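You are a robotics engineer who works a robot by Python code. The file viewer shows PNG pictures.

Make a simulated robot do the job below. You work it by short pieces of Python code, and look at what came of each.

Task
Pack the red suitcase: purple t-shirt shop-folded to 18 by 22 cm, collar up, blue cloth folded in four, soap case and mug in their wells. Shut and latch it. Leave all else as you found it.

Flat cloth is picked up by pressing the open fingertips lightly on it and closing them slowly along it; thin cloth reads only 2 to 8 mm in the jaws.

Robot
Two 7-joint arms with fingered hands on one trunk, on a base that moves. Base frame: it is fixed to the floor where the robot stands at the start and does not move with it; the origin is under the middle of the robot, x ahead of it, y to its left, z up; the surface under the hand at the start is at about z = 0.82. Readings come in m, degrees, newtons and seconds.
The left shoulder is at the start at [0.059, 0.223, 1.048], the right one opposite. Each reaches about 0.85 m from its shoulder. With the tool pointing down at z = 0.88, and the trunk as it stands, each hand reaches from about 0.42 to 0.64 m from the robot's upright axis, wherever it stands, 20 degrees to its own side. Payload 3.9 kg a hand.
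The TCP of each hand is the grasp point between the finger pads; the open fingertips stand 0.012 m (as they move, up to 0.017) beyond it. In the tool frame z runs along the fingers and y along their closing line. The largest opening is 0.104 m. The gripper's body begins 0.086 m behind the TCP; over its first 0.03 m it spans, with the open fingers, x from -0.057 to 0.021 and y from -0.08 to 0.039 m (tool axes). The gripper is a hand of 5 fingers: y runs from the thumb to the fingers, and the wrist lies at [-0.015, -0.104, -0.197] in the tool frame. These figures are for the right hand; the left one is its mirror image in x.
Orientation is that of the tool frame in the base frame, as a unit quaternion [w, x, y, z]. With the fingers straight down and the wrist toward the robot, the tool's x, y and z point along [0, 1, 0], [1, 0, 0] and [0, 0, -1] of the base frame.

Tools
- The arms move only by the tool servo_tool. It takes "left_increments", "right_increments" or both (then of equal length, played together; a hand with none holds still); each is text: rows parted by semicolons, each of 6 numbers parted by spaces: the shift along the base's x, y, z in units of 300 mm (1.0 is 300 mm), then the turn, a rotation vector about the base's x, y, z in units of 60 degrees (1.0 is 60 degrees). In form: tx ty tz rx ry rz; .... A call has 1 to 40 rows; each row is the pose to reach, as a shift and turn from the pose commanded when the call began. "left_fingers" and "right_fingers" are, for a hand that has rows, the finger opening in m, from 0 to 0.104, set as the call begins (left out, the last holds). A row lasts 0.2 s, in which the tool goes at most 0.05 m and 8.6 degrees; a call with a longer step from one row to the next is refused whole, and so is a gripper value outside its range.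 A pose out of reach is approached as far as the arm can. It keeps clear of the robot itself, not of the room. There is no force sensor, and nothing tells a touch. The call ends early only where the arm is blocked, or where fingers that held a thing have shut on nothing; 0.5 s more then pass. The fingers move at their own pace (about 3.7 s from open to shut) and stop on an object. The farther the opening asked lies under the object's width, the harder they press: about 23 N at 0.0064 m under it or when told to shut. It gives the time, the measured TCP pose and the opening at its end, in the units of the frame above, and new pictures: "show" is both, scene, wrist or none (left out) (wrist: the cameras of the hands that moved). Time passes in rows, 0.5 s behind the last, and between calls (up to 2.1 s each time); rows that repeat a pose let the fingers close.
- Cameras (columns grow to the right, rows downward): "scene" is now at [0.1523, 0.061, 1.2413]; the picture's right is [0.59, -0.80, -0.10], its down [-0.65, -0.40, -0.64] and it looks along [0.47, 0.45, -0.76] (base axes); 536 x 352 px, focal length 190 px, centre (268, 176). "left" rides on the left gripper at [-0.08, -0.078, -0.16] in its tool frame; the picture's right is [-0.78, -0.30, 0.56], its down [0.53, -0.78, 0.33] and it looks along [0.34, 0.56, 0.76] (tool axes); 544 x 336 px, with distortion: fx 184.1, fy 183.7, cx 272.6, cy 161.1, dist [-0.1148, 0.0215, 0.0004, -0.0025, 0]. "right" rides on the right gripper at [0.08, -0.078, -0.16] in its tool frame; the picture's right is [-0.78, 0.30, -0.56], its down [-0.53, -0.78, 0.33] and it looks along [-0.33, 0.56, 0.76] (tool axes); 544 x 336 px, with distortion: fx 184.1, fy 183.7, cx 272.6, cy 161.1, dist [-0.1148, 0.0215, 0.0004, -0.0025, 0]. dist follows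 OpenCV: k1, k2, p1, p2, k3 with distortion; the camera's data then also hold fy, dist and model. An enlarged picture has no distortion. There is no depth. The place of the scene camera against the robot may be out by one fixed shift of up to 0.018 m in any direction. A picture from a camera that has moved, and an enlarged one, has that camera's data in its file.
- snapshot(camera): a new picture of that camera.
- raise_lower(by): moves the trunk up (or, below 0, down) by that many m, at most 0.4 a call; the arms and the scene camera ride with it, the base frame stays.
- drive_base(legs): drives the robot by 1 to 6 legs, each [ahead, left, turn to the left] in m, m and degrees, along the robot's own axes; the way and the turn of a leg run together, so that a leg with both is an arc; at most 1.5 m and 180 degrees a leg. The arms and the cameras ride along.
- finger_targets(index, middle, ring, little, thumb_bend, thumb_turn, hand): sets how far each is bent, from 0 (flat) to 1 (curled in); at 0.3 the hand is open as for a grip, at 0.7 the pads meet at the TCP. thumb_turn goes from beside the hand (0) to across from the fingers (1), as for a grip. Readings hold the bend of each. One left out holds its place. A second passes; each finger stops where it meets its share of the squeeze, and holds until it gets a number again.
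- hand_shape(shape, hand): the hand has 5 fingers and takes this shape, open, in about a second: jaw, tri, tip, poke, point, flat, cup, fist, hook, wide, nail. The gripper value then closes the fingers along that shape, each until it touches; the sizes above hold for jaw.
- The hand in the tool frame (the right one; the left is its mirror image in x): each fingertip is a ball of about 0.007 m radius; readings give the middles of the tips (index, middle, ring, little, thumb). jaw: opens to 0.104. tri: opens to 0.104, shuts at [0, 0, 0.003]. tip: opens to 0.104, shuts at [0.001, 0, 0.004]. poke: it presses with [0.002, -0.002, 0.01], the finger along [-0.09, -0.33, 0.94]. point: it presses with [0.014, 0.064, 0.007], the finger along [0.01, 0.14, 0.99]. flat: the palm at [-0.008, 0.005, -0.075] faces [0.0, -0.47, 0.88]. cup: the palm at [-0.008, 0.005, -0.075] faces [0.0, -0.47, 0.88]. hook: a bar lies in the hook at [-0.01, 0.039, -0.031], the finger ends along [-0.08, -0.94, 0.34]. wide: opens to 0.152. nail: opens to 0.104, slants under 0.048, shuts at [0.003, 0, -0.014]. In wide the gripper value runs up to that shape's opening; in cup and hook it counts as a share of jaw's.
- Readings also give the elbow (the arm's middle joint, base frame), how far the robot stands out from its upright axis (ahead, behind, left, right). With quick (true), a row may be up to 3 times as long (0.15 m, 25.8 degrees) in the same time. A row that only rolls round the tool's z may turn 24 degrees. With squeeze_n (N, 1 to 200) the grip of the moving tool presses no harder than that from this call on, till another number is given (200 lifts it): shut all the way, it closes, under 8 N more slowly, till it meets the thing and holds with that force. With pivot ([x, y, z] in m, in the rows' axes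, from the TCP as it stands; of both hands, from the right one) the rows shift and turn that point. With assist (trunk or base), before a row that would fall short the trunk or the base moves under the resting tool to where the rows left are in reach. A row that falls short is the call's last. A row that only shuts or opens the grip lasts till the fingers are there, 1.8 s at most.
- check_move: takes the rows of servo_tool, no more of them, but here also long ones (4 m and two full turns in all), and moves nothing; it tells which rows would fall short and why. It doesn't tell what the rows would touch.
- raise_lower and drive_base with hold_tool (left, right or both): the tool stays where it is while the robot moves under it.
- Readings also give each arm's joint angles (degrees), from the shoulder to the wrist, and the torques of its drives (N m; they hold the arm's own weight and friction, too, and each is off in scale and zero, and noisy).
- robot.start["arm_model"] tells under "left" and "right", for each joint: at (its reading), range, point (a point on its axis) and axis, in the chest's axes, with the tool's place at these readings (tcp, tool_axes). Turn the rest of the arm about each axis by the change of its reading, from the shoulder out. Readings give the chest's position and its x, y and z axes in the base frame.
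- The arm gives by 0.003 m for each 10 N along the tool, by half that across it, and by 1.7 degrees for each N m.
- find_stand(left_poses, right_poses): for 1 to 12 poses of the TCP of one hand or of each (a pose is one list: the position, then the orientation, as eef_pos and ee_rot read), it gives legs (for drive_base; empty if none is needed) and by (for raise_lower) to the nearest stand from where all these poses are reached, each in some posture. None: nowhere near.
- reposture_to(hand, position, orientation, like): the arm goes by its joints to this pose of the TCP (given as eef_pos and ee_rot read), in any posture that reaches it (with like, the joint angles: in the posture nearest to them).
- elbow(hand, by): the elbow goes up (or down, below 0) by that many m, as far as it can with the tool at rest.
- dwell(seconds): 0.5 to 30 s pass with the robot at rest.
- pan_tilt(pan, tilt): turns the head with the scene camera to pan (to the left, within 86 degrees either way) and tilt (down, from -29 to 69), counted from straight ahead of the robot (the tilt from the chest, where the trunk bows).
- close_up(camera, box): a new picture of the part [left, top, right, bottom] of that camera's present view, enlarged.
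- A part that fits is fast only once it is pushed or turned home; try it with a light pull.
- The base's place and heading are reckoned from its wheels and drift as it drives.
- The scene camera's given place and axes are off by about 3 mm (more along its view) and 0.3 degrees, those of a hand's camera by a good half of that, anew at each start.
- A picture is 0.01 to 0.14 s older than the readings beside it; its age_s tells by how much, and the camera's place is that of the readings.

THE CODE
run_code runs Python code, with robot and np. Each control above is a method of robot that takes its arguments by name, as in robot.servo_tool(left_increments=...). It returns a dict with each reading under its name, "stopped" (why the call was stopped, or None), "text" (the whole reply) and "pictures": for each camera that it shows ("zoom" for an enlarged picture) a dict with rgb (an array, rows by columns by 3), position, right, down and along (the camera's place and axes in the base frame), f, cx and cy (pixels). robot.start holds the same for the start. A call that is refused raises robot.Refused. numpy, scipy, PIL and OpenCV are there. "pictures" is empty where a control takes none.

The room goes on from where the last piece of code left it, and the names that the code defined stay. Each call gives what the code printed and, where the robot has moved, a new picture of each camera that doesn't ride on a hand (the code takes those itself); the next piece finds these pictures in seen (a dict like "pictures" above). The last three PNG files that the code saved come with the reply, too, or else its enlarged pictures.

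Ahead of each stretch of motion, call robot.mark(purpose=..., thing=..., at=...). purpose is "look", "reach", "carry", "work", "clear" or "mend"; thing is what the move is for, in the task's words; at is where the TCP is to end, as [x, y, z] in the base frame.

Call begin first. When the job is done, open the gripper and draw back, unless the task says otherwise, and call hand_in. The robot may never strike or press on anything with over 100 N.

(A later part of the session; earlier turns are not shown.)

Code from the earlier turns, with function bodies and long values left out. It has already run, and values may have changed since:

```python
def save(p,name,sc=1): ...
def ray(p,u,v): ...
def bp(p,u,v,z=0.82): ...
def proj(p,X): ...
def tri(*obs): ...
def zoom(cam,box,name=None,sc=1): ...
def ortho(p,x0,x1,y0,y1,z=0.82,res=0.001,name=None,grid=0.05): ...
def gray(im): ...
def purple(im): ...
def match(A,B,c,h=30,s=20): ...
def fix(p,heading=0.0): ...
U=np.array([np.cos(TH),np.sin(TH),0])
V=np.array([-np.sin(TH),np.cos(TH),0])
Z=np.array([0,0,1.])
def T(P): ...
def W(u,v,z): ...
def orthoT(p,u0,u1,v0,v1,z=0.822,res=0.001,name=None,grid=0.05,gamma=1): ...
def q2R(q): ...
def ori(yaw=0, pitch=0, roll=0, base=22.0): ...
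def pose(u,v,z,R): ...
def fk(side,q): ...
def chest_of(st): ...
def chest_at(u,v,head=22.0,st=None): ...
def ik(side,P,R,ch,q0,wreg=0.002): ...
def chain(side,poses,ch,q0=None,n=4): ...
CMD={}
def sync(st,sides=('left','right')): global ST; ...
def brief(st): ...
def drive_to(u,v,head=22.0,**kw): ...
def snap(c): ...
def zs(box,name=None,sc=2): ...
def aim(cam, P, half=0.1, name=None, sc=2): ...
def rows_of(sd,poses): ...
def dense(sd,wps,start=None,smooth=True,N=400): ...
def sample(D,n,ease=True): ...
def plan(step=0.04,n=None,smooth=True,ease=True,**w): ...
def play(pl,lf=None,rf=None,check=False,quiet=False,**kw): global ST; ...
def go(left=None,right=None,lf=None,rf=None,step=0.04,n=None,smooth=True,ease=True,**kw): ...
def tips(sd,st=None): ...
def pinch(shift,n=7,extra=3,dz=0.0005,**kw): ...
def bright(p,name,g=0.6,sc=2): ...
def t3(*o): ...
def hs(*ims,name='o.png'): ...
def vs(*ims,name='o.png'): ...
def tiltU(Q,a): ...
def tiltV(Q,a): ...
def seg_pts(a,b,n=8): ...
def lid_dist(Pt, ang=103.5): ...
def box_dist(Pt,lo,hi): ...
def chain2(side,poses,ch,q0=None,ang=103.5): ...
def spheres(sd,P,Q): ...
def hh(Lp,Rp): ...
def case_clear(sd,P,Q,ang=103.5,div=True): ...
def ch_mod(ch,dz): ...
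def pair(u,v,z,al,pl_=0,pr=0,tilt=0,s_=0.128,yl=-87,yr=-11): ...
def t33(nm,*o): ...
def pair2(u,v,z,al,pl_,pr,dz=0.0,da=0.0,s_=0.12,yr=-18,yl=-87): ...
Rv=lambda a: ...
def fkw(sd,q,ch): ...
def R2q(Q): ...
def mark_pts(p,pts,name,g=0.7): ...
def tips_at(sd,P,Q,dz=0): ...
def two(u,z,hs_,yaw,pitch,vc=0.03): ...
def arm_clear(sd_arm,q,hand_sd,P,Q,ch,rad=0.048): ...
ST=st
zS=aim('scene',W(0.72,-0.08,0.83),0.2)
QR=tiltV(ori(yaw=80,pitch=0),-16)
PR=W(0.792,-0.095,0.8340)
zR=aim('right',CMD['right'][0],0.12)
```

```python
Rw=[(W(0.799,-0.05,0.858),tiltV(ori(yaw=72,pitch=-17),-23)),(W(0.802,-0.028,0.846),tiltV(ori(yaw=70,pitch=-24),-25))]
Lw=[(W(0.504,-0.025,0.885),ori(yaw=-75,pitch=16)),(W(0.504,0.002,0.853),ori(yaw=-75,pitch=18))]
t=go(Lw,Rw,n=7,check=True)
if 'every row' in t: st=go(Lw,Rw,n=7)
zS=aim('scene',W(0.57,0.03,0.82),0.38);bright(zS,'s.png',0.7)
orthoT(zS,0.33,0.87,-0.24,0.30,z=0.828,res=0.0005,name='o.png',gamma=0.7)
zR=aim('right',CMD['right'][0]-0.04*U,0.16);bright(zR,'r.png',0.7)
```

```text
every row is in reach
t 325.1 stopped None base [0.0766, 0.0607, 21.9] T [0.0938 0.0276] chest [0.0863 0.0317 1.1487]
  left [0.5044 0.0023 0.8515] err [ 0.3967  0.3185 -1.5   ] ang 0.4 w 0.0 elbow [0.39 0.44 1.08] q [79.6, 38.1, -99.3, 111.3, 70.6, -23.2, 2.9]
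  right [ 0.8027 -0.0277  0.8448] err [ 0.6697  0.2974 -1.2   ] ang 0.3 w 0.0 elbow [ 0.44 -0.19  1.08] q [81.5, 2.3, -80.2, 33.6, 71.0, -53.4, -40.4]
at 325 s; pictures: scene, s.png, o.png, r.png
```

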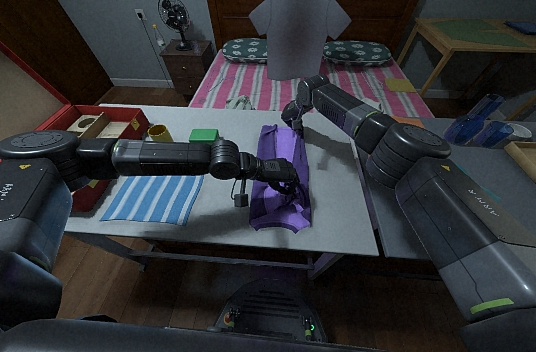

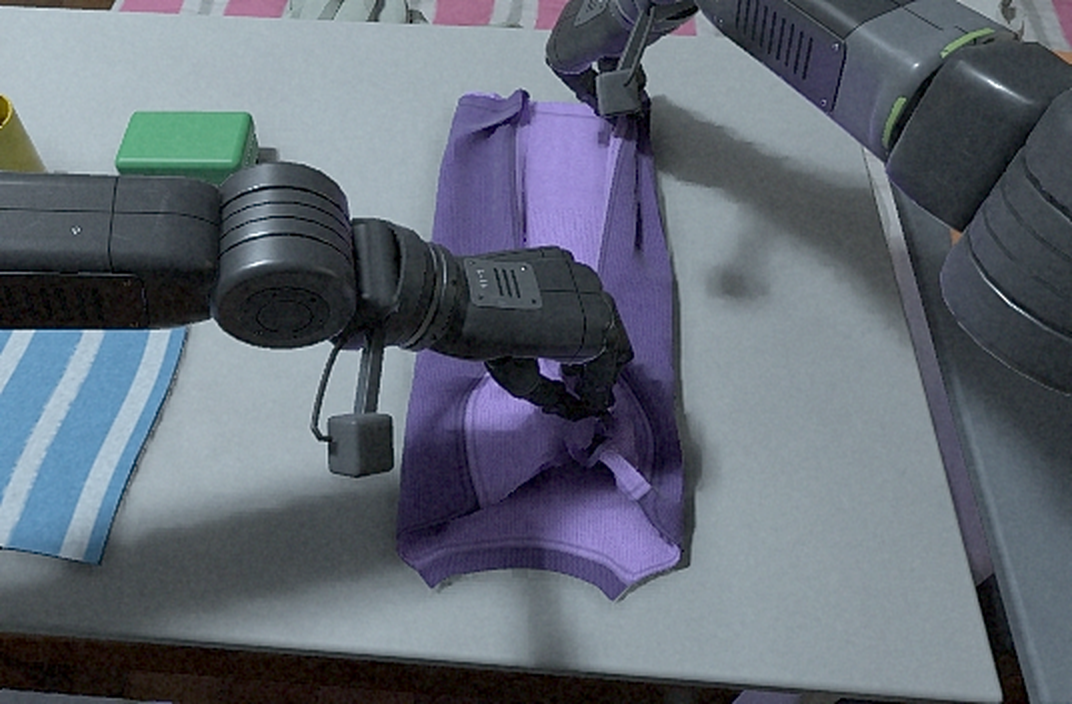

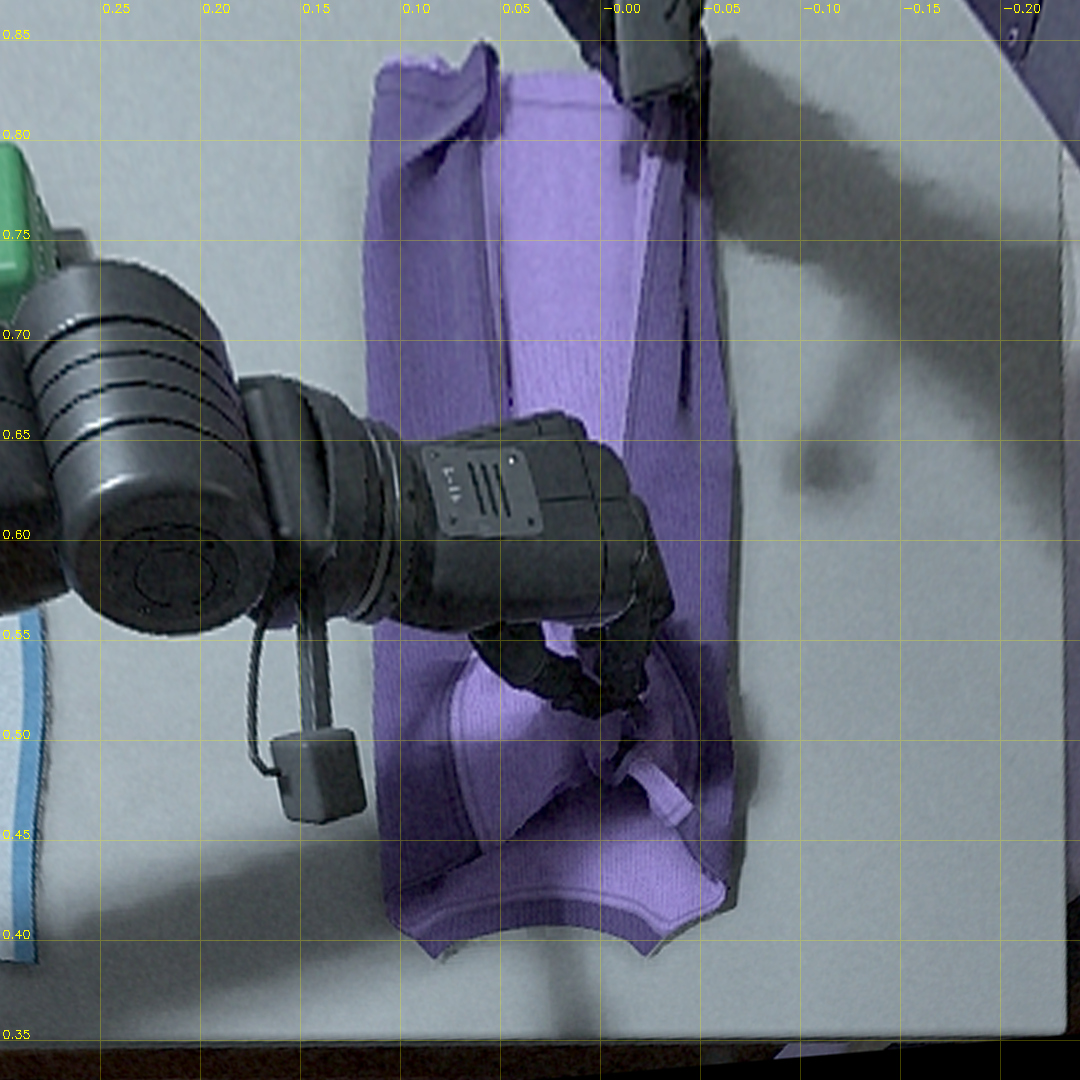

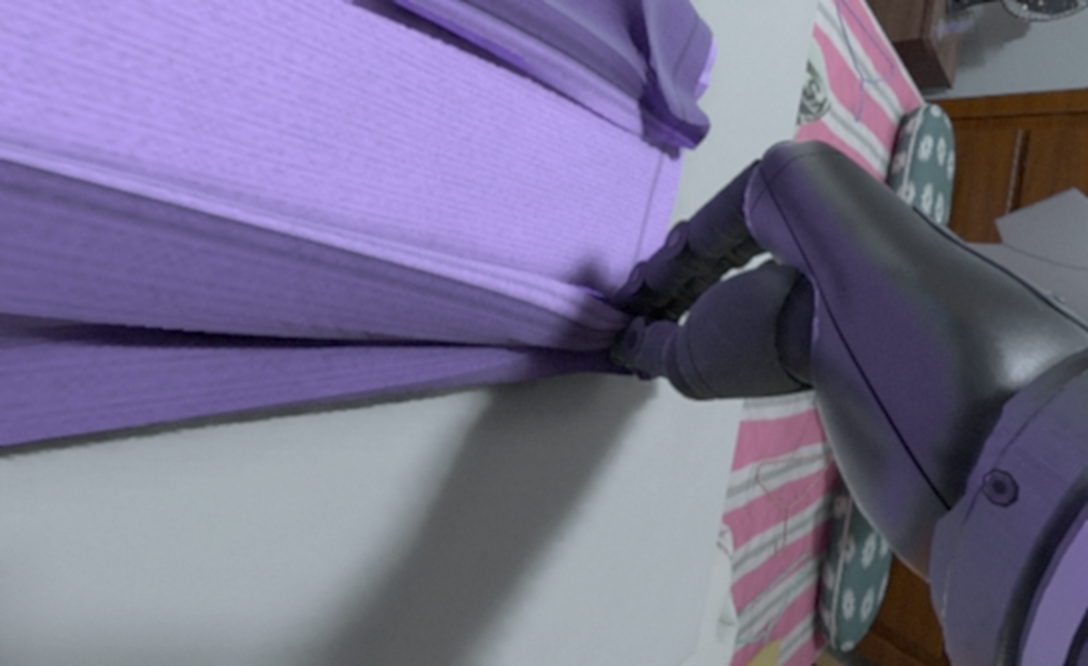

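```python
st=go([(W(0.504,0.004,0.846),CMD['left'][1])],[(W(0.803,-0.036,0.841),CMD['right'][1])],n=3,quiet=True)
robot.mark(purpose='clear',thing='purple t-shirt',at=list(map(float,W(0.53,0.12,0.90))))
pl={'right':[(CMD['right'][0]+(0.006*Z+0.004*V)*(i+1)/6,CMD['right'][1]) for i in range(6)],'left':[(CMD['left'][0]+(0.006*Z+0.004*V)*(i+1)/6,CMD['left'][1]) for i in range(6)]}
st=play(pl,0.034,0.034)
zS=aim('scene',W(0.57,0.03,0.82),0.38);bright(zS,'s.png',0.7)
zR=aim('right',CMD['right'][0]-0.02*U,0.14);bright(zR,'r.png',0.7)
zL=aim('left',CMD['left'][0],0.14);bright(zL,'l.png',0.6)
```

```text
t 327.7 stopped None base [0.0766, 0.0607, 21.9] T [0.0938 0.0276] chest [0.0864 0.0318 1.1487]
  left [0.5042 0.0082 0.8506] err [ 0.1944  0.2243 -1.4   ] ang 0.5 w 0.0346 elbow [0.38 0.45 1.08] q [79.7, 39.0, -99.6, 111.6, 71.7, -22.7, 1.5]
  right [ 0.8031 -0.0319  0.845 ] err [ 0.1381  0.1176 -2.    ] ang 0.4 w 0.0362 elbow [ 0.45 -0.19  1.08] q [81.5, 2.2, -79.5, 32.6, 71.4, -54.0, -41.7]
at 328 s; pictures: scene, s.png, r.png, l.png
```

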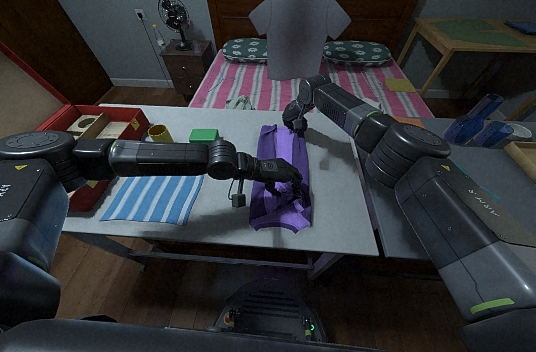

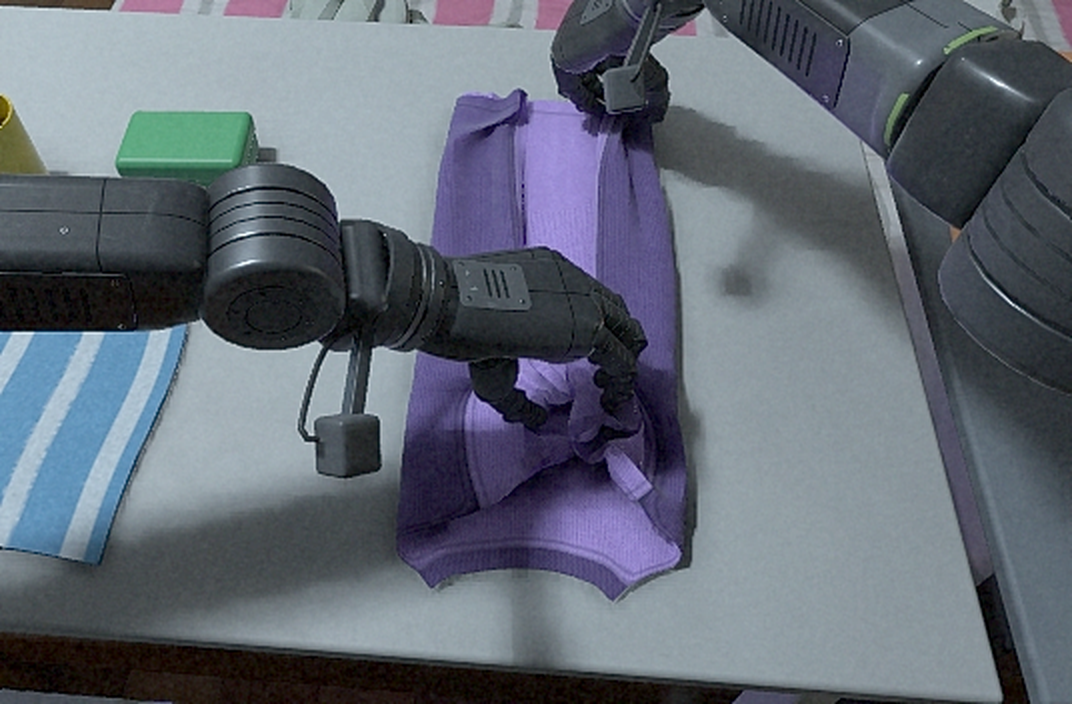

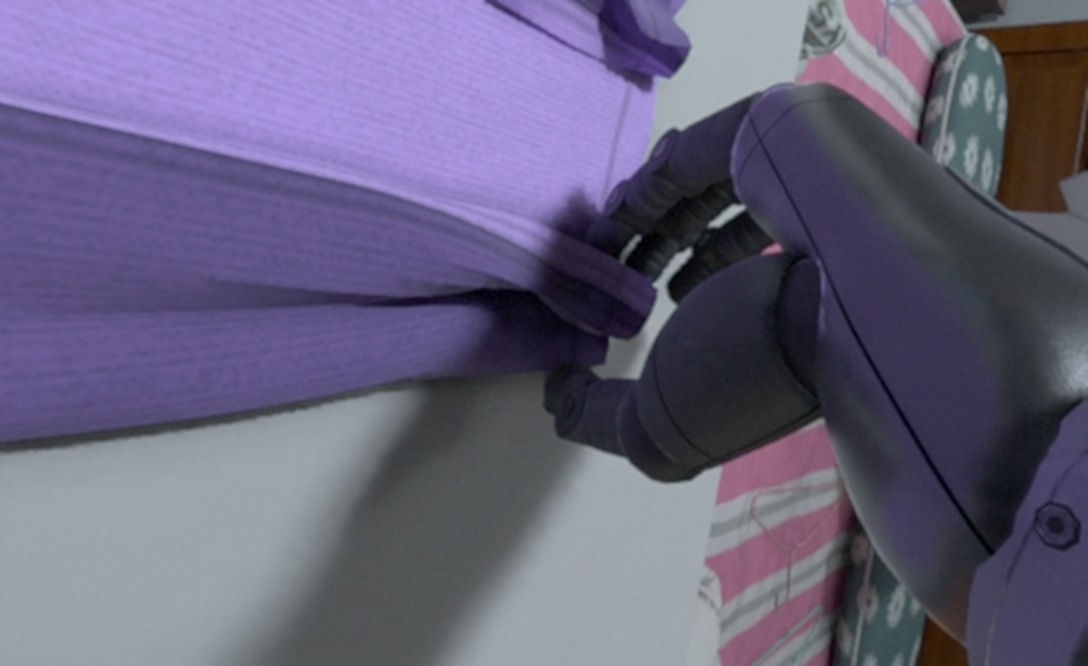

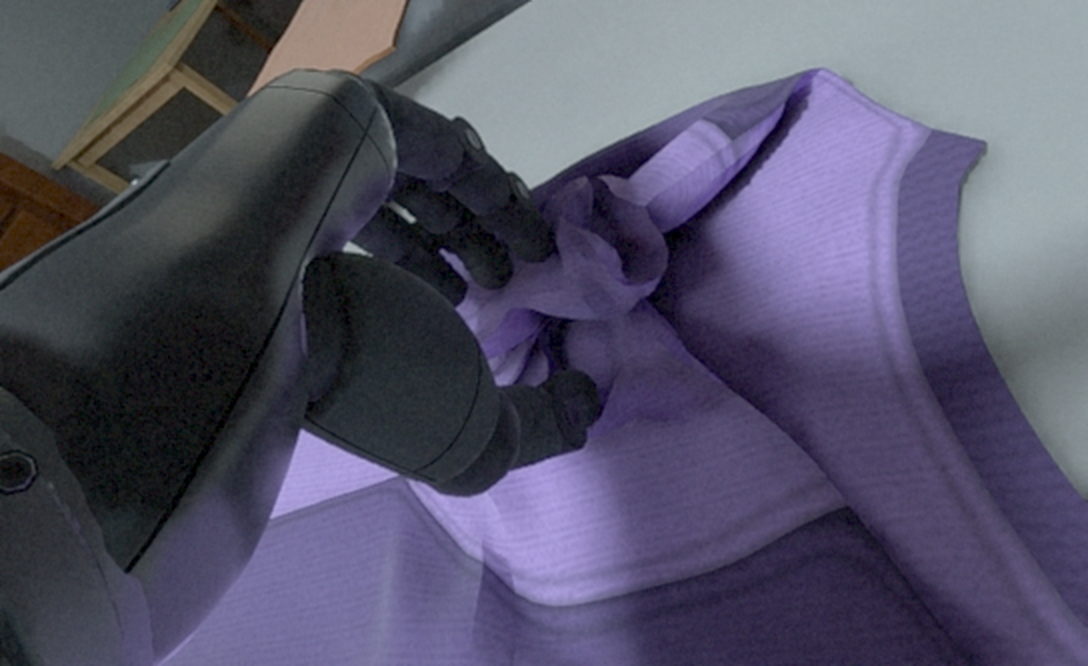

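```python
Rw=[(W(0.802,-0.012,0.8485),tiltV(ori(yaw=70,pitch=-16),-24)),(W(0.80,0.008,0.849),tiltV(ori(yaw=70,pitch=-10),-22)),(W(0.785,0.005,0.885),tiltV(ori(yaw=66,pitch=-6),-20)),(W(0.74,-0.09,0.93),ori(yaw=40,pitch=5))]
Lw=[(W(0.503,0.04,0.855),ori(yaw=-75,pitch=6)),(W(0.503,0.085,0.854),ori(yaw=-75,pitch=0)),(W(0.52,0.115,0.89),ori(yaw=-70,pitch=2)),(W(0.66,0.19,0.94),ori(yaw=-45,pitch=5))]
t=go(Lw,Rw,n=15,check=True)
if 'every row' in t: st=go(Lw,Rw,n=15)
zS=aim('scene',W(0.57,0.03,0.82),0.38);bright(zS,'s.png',0.7)
orthoT(zS,0.33,0.87,-0.24,0.30,z=0.828,res=0.0005,name='o.png',gamma=0.7)
pL=snap('left');bright(pL,'l.png',0.7)
```

```text
every row is in reach
t 331.4 stopped None base [0.0766, 0.0607, 21.9] T [0.0938 0.0276] chest [0.0861 0.0315 1.1496]
  left [0.6607 0.1898 0.9386] err [ 0.7159 -0.1871 -1.4   ] ang 0.3 w 0.0346 elbow [0.36 0.48 1.16] q [96.5, 48.1, -97.8, 93.4, 91.4, -42.5, 0.3]
  right [ 0.7399 -0.0896  0.9285] err [-0.0874  0.3995 -1.5   ] ang 0.3 w 0.0362 elbow [ 0.4  -0.35  1.08] q [78.5, 31.4, -69.1, 72.3, 76.1, -56.1, -3.0]
at 331 s; pictures: scene, s.png, o.png, l.png
```

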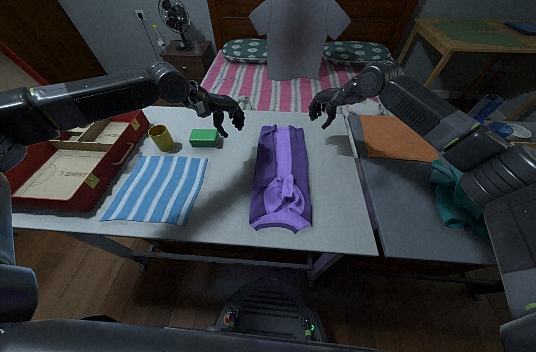

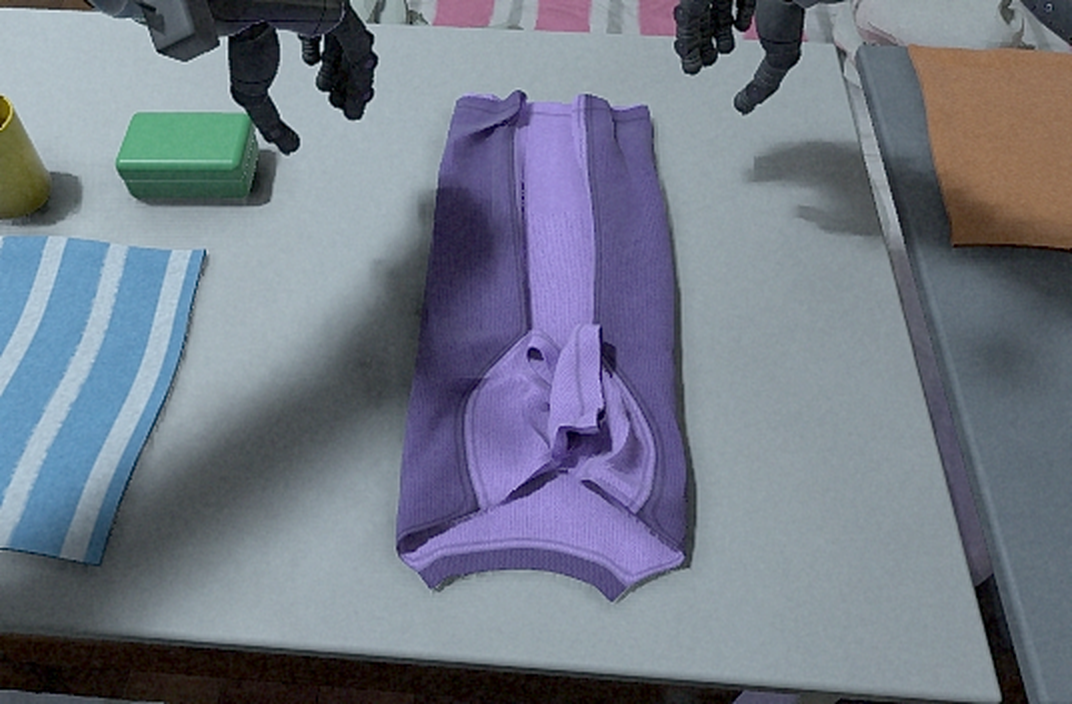

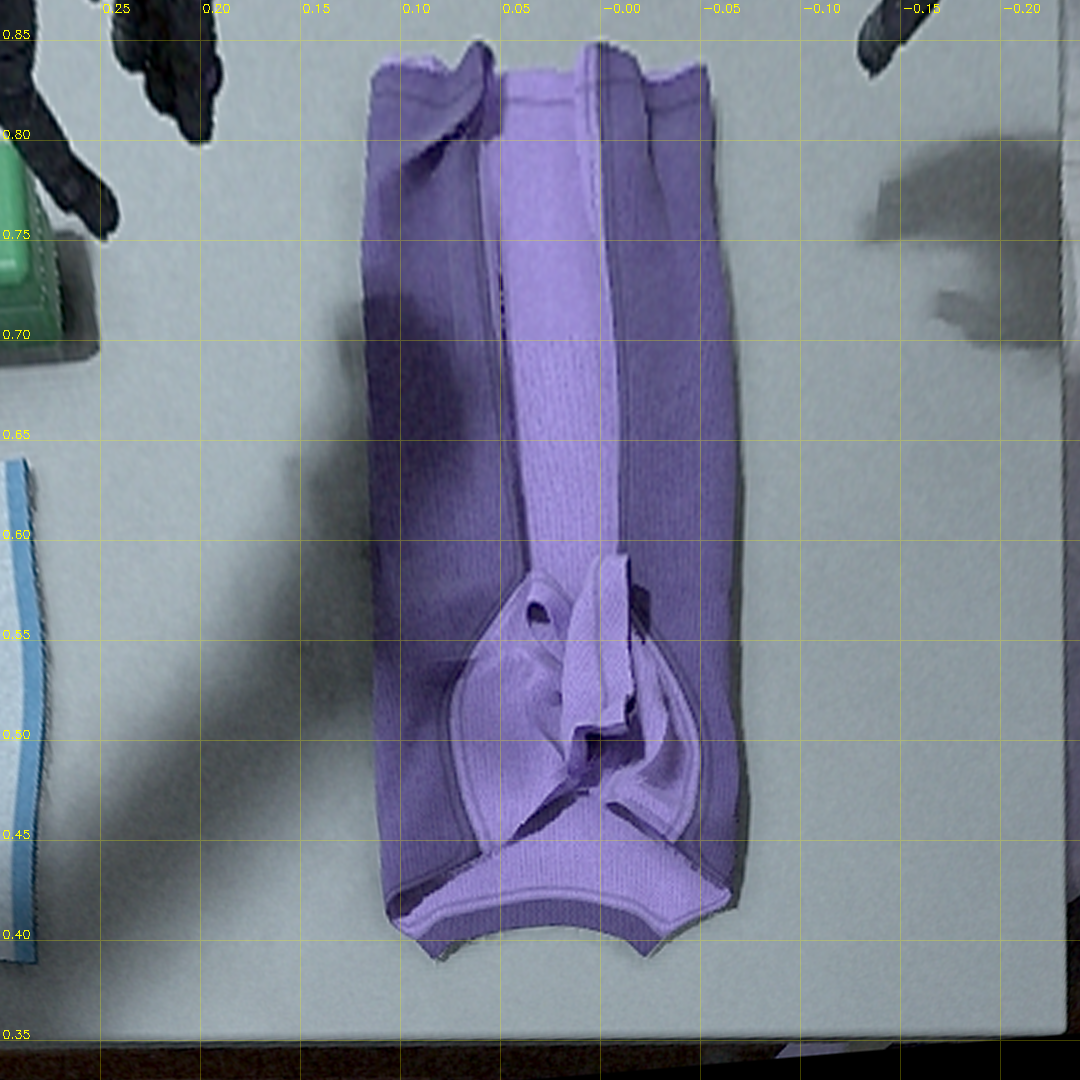

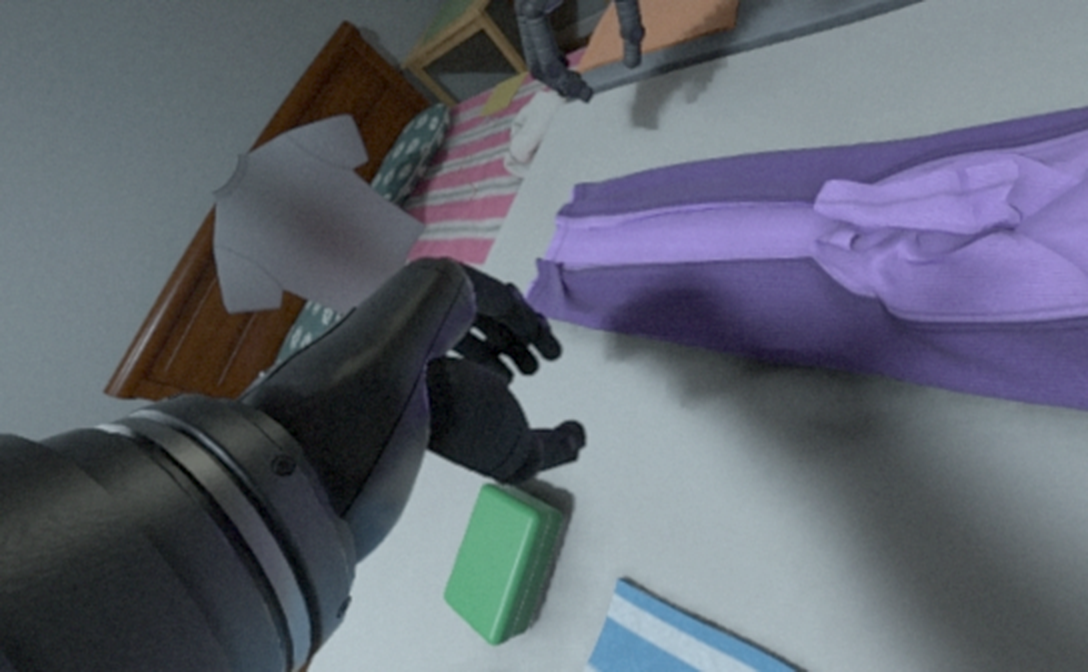

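```python
def sym(u,z,pitch,yaw=22,hs_=0.0615,vc=0.0355): return (W(u,vc+hs_,z),ori(yaw=-yaw,pitch=pitch)),(W(u,vc-hs_,z),ori(yaw=yaw,pitch=pitch))
ch=chest_of(ST)
F=[sym(0.81,0.865,0),sym(0.812,0.833,0),sym(0.77,0.90,0),sym(0.66,0.985,5),sym(0.54,0.96,10),sym(0.457,0.86,20,vc=0.028),sym(0.40,0.86,10,vc=0.028)]
print([hh(*f) for f in F])
chain2('left',[f[0] for f in F],ch);chain2('right',[f[1] for f in F],ch)
t=go([f[0] for f in F],[f[1] for f in F],step=0.035,check=True)
```

```text
[(np.float64(-0.019), np.int64(13), np.int64(13)), (np.float64(-0.019), np.int64(13), np.int64(13)), (np.float64(-0.019), np.int64(13), np.int64(13)), (np.float64(-0.009), np.int64(13), np.int64(13)), (np.float64(0.001), np.int64(13), np.int64(13)), (np.float64(0.019), np.int64(13), np.int64(13)), (np.float64(0.001), np.int64(13), np.int64(13))]
left [0.81  0.097 0.865] q [  88.    8. -100.   38.   89.  -43.   11.] err 0.000 0.0 elbow [0.45 0.28 1.12] lid 0.62 case 0.37 table 0.24
left [0.812 0.097 0.833] q [  85.    6. -100.   32.   90.  -40.    7.] err 0.000 0.0 elbow [0.45 0.27 1.1 ] lid 0.63 case 0.37 table 0.21
left [0.77  0.097 0.9  ] q [  95.   18. -103.   60.   81.  -45.   28.] err 0.000 0.0 elbow [0.44 0.33 1.15] lid 0.58 case 0.35 table 0.28
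left [0.66  0.097 0.985] q [ 104.   34. -100.   99.   65.  -56.   54.] err 0.000 0.0 elbow [0.4  0.42 1.2 ] lid 0.51 case 0.34 table 0.35
left [0.54  0.097 0.96 ] q [100.  43. -99. 129.  44. -66.  77.] err 0.000 0.0 elbow [0.38 0.46 1.17] lid 0.46 case 0.30 table 0.32
left [0.457 0.09  0.86 ] q [  76.   42. -110.  142.   -1.  -79.   93.] err 0.000 0.0 elbow [0.37 0.46 1.07] lid 0.44 case 0.21 table 0.19
left [0.4   0.089 0.86 ] q [  79.   34. -108.  142.   19.  -86.   93.] err 0.024 3.6 elbow [0.4  0.42 1.07] lid 0.47 case 0.23 table 0.22
right [ 0.81  -0.026  0.865] q [ 81.   6. -75.  36.  66. -51.   9.] err 0.000 0.0 elbow [ 0.45 -0.21  1.08] lid 0.96 case 0.68 table 0.24
right [ 0.812 -0.026  0.833] q [ 79.   3. -75.  30.  67. -47.   5.] err 0.000 0.0 elbow [ 0.44 -0.19  1.07] lid 0.96 case 0.67 table 0.21
right [ 0.77  -0.026  0.9  ] q [ 82.  16. -76.  59.  61. -58.  23.] err 0.000 0.0 elbow [ 0.44 -0.26  1.09] lid 0.97 case 0.69 table 0.27
right [ 0.66  -0.026  0.985] q [ 84.  31. -73.  98.  55. -72.  45.] err 0.000 0.0 elbow [ 0.41 -0.35  1.11] lid 0.99 case 0.72 table 0.29
right [ 0.54  -0.026  0.96 ] q [ 76.  39. -74. 128.  41. -81.  63.] err 0.000 0.0 elbow [ 0.38 -0.39  1.07] lid 0.99 case 0.71 table 0.25
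right [ 0.457 -0.034  0.86 ] q [ 54.  45. -87. 142.  -2. -78.  75.] err 0.000 0.0 elbow [ 0.31 -0.41  0.99] lid 0.99 case 0.70 table 0.18
right [ 0.4   -0.034  0.86 ] q [ 51.  37. -80. 142.  14. -92.  69.] err 0.025 3.8 elbow [ 0.33 -0.37  0.96] lid 0.96 case 0.68 table 0.15
left hand would fall short: row 22, 23 (row 22: joint 4 at its end (1 is at the shoulder); short by 0.014 m and 2.0 degrees; the last pose is in reach with the trunk moved by 0.05 m; with assist the robot looks for a place from which the rows are in reach)
right hand would fall short: row 22, 23 (row 22: joint 4 at its end (1 is at the shoulder); short by 0.022 m and 4.0 degrees; the last pose is in reach with the trunk moved by 0.05 m; with assist the robot looks for a place from which the rows are in reach)
at 331 s; pictures: scene
```

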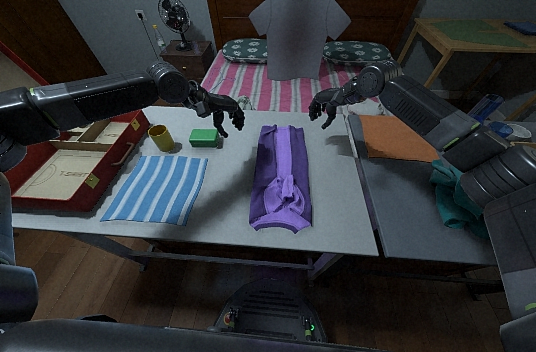

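```python
def sym(u,z,pitch,yaw=30,hs_=0.0615,vc=0.0355,roll=5):
    return (W(u,vc+hs_,z),tiltU(ori(yaw=-yaw,pitch=pitch),roll)),(W(u,vc-hs_,z),tiltU(ori(yaw=yaw,pitch=pitch),-roll))
G=sym(0.810,0.833,0,hs_=0.059);G0=sym(0.808,0.868,0,hs_=0.06)
print(hh(*G))
robot.mark(purpose='reach',thing='purple t-shirt hem',at=list(map(float,G[1][0])))
t=go([G0[0]],[G0[1]],step=0.03,check=True)
if 'every row' in t: st=go([G0[0]],[G0[1]],step=0.03)
print([T(x).round(3) for x in tips_at('left',*G[0])],[T(x).round(3) for x in tips_at('right',*G[1])])
zL=aim('left',G[0][0],0.08);mark_pts(zL,tips_at('left',*G[0]),'l.png')
zR=aim('right',G[1][0],0.08);mark_pts(zR,tips_at('right',*G[1]),'r.png')
```

```text
(np.float64(0.034), np.int64(13), np.int64(13))
every row is in reach
t 333.9 stopped None base [0.0766, 0.0607, 21.9] T [0.0938 0.0276] chest [0.0874 0.031  1.1491]
  left [0.8083 0.0955 0.8668] err [ 0.3147 -0.0497 -1.2   ] ang 0.3 w 0.0346 elbow [0.45 0.29 1.1 ] q [86.1, 10.6, -93.0, 37.1, 97.0, -42.6, -5.6]
  right [ 0.8088 -0.0249  0.8659] err [ 0.7704 -0.3826 -2.1   ] ang 0.3 w 0.0362 elbow [ 0.44 -0.22  1.07] q [79.0, 8.0, -69.0, 35.8, 74.9, -50.0, -6.7]
[array([0.828, 0.076, 0.83 ]), array([0.836, 0.091, 0.83 ]), array([0.844, 0.105, 0.832]), array([0.788, 0.107, 0.829])] [array([ 0.828, -0.006,  0.831]), array([ 0.837, -0.02 ,  0.83 ]), array([ 0.845, -0.036,  0.831]), array([ 0.789, -0.036,  0.828])]
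at 334 s; pictures: scene, l.png, r.png
```

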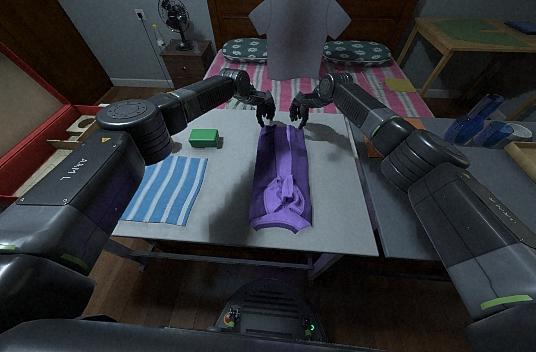

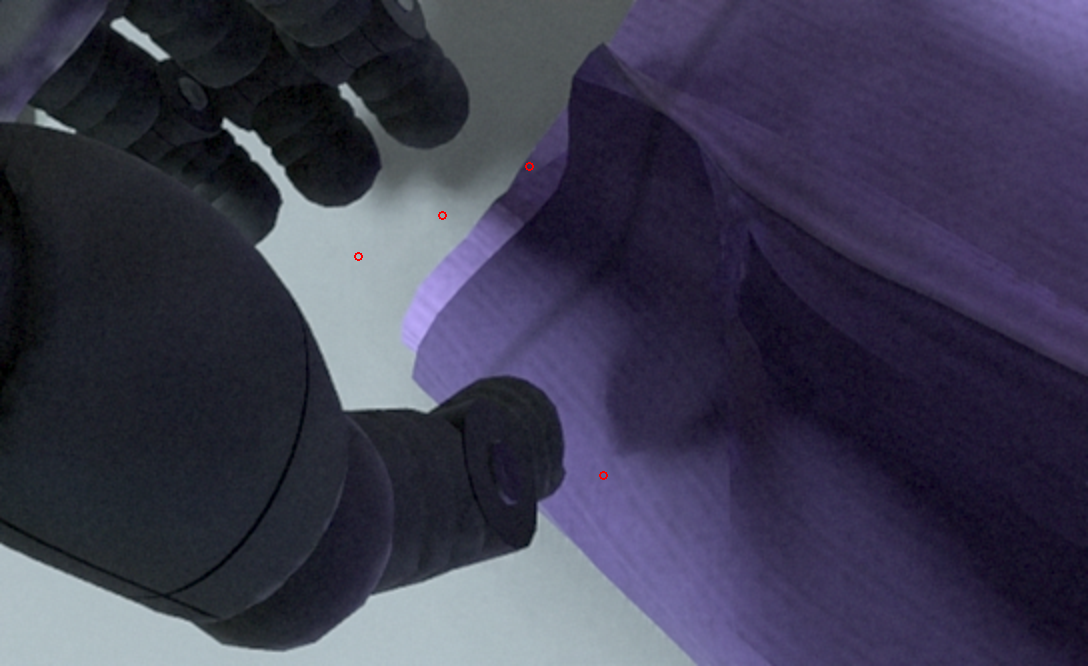

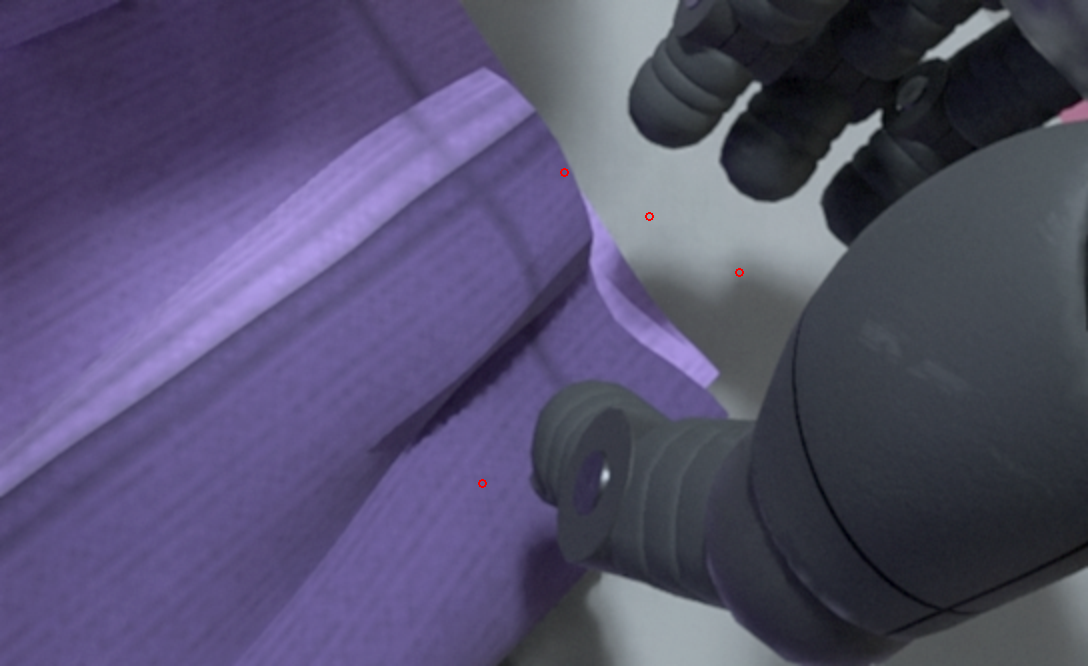

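```python
G=sym(0.804,0.8345,0,hs_=0.060)
st=go([G[0]],[G[1]],lf=0.041,rf=0.041,n=4,quiet=True)
yL=G[0][1].apply([0,1,0]);yR=G[1][1].apply([0,1,0]);yL[2]=0;yR[2]=0
st=pinch({'left':-0.011*yL,'right':-0.011*yR},n=8,extra=4)
print(T(CMD['left'][0]),T(CMD['right'][0]))
robot.mark(purpose='work',thing='purple t-shirt',at=list(map(float,W(0.457,-0.035,0.86))))
G1=sym(0.78,0.885,0,hs_=0.0655)
st=go([G1[0]],[G1[1]],n=4)
zL=aim('left',CMD['left'][0]-0.02*Z,0.14);bright(zL,'l.png',0.6)
zR=aim('right',CMD['right'][0]-0.02*Z,0.14);bright(zR,'r.png',0.6)
zS=aim('scene',W(0.72,0.03,0.85),0.22);bright(zS,'s.png',0.7)
```

```text
t 337.7 stopped None base [0.0766, 0.0607, 21.9] T [0.0938 0.0276] chest [0.0867 0.0311 1.1479]
  left [0.7943 0.1005 0.8355] err [-0.1988 -0.5034  0.5   ] ang 0.3 w 0.0 elbow [0.44 0.31 1.09] q [84.7, 13.5, -97.2, 42.7, 96.8, -38.1, -2.3]
  right [ 0.7953 -0.0294  0.8357] err [0.8367 0.6122 0.7   ] ang 0.3 w 0.0 elbow [ 0.44 -0.24  1.06] q [76.1, 11.3, -72.1, 41.4, 74.7, -46.9, -3.5]
[0.7945 0.101  0.835 ] [ 0.7945 -0.03    0.835 ]
t 339.6 stopped None base [0.0766, 0.0607, 21.9] T [0.0938 0.0276] chest [0.0875 0.031  1.1479]
  left [0.7798 0.1008 0.8838] err [-0.2453 -0.1583 -1.2   ] ang 0.3 w 0.0 elbow [0.44 0.34 1.13] q [90.3, 18.8, -98.3, 54.5, 92.6, -41.0, 7.4]
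  right [ 0.7802 -0.0295  0.8835] err [ 0.1571  0.4999 -1.5   ] ang 0.2 w 0.0 elbow [ 0.43 -0.27  1.07] q [78.9, 16.5, -72.1, 53.6, 71.5, -52.5, 5.3]
at 340 s; pictures: scene, l.png, r.png, s.png
```

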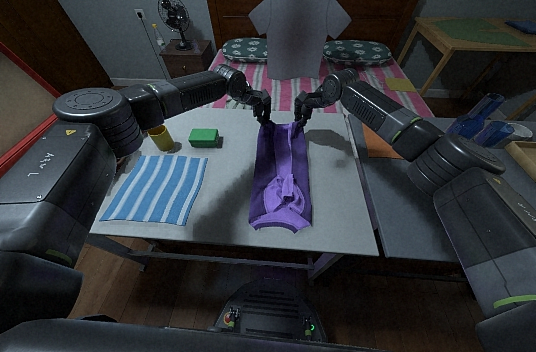

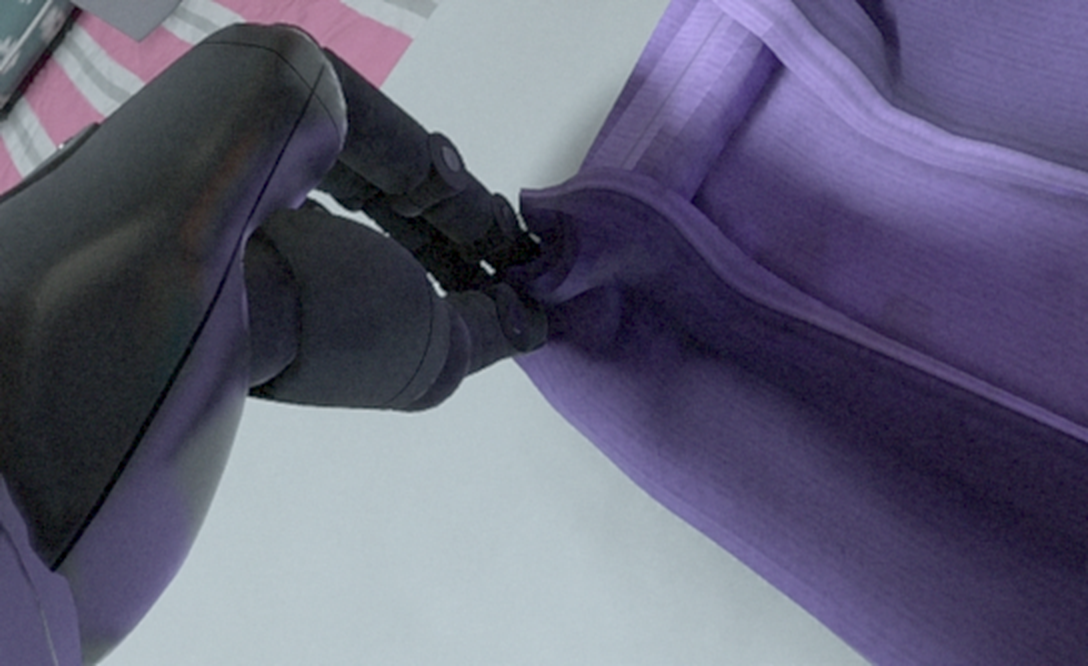

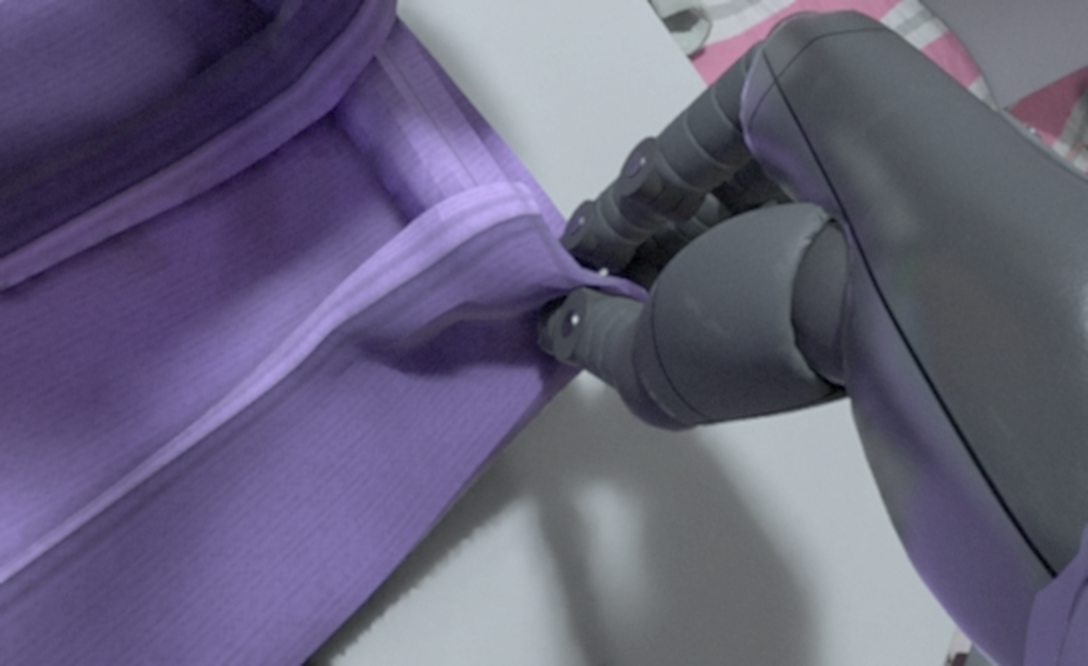

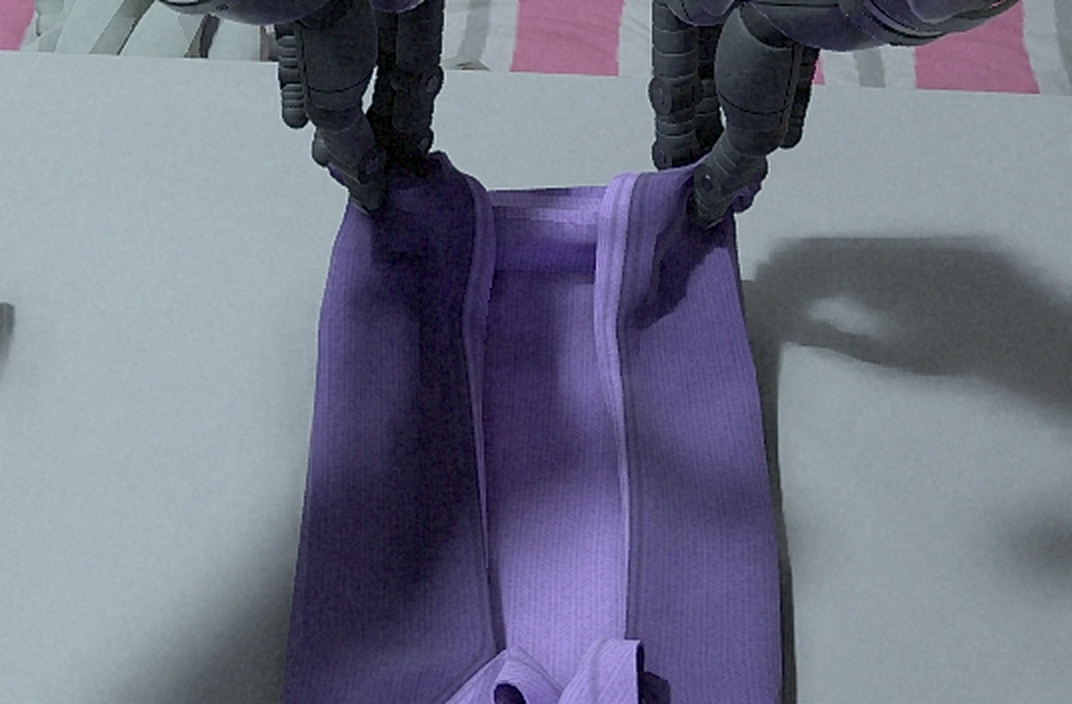

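```python
F=[sym(0.725,0.94,2,hs_=0.0655,vc=0.034),sym(0.665,0.965,5,hs_=0.0655,vc=0.032)]
st=go([f[0] for f in F],[f[1] for f in F],step=0.025,quiet=True)
st=robot.drive_base(legs=[[-0.115,0,0]]);sync(st);brief(st)
F=[sym(0.49,0.915,14,hs_=0.0655,vc=0.029),sym(0.462,0.868,20,hs_=0.0655,vc=0.028)]
t=go([f[0] for f in F],[f[1] for f in F],step=0.022,check=True)
if 'every row' in t: st=go([f[0] for f in F],[f[1] for f in F],step=0.022)
zS=aim('scene',W(0.52,0.03,0.83),0.26);bright(zS,'s.png',0.7)
bright(snap('left'),'l.png',0.6);bright(snap('right'),'r.png',0.6)
```

```text
t 344.1 stopped None base [-0.0293, 0.0209, 21.8] T [-0.0193  0.0304] chest [-0.0282  0.0316  1.1472]
  left [0.5502 0.0988 0.9635] err [0. 0. 0.] ang 0.0 w 0.0 elbow [0.28 0.43 1.19] q [104.4, 36.5, -104.7, 97.3, 71.6, -42.1, 44.1]
  right [ 0.551  -0.0321  0.963 ] err [0. 0. 0.] ang 0.0 w 0.0 elbow [ 0.28 -0.37  1.09] q [80.2, 35.5, -71.7, 97.2, 60.8, -60.9, 33.9]
every row is in reach
t 346.3 stopped None base [-0.0293, 0.0209, 21.8] T [-0.0193  0.0304] chest [-0.0297  0.0314  1.1471]
  left [0.4613 0.0935 0.8686] err [-0.6845 -0.0038  0.6   ] ang 0.3 w 0.0 elbow [0.24 0.48 1.08] q [78.5, 47.7, -99.6, 120.6, 11.8, -43.6, 80.3]
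  right [ 0.4609 -0.0375  0.8683] err [-1.0828  0.0073  0.3   ] ang 0.2 w 0.0 elbow [ 0.2  -0.42  1.  ] q [55.2, 47.7, -72.2, 121.1, 19.1, -47.7, 57.8]
at 346 s; pictures: scene, s.png, l.png, r.png
```

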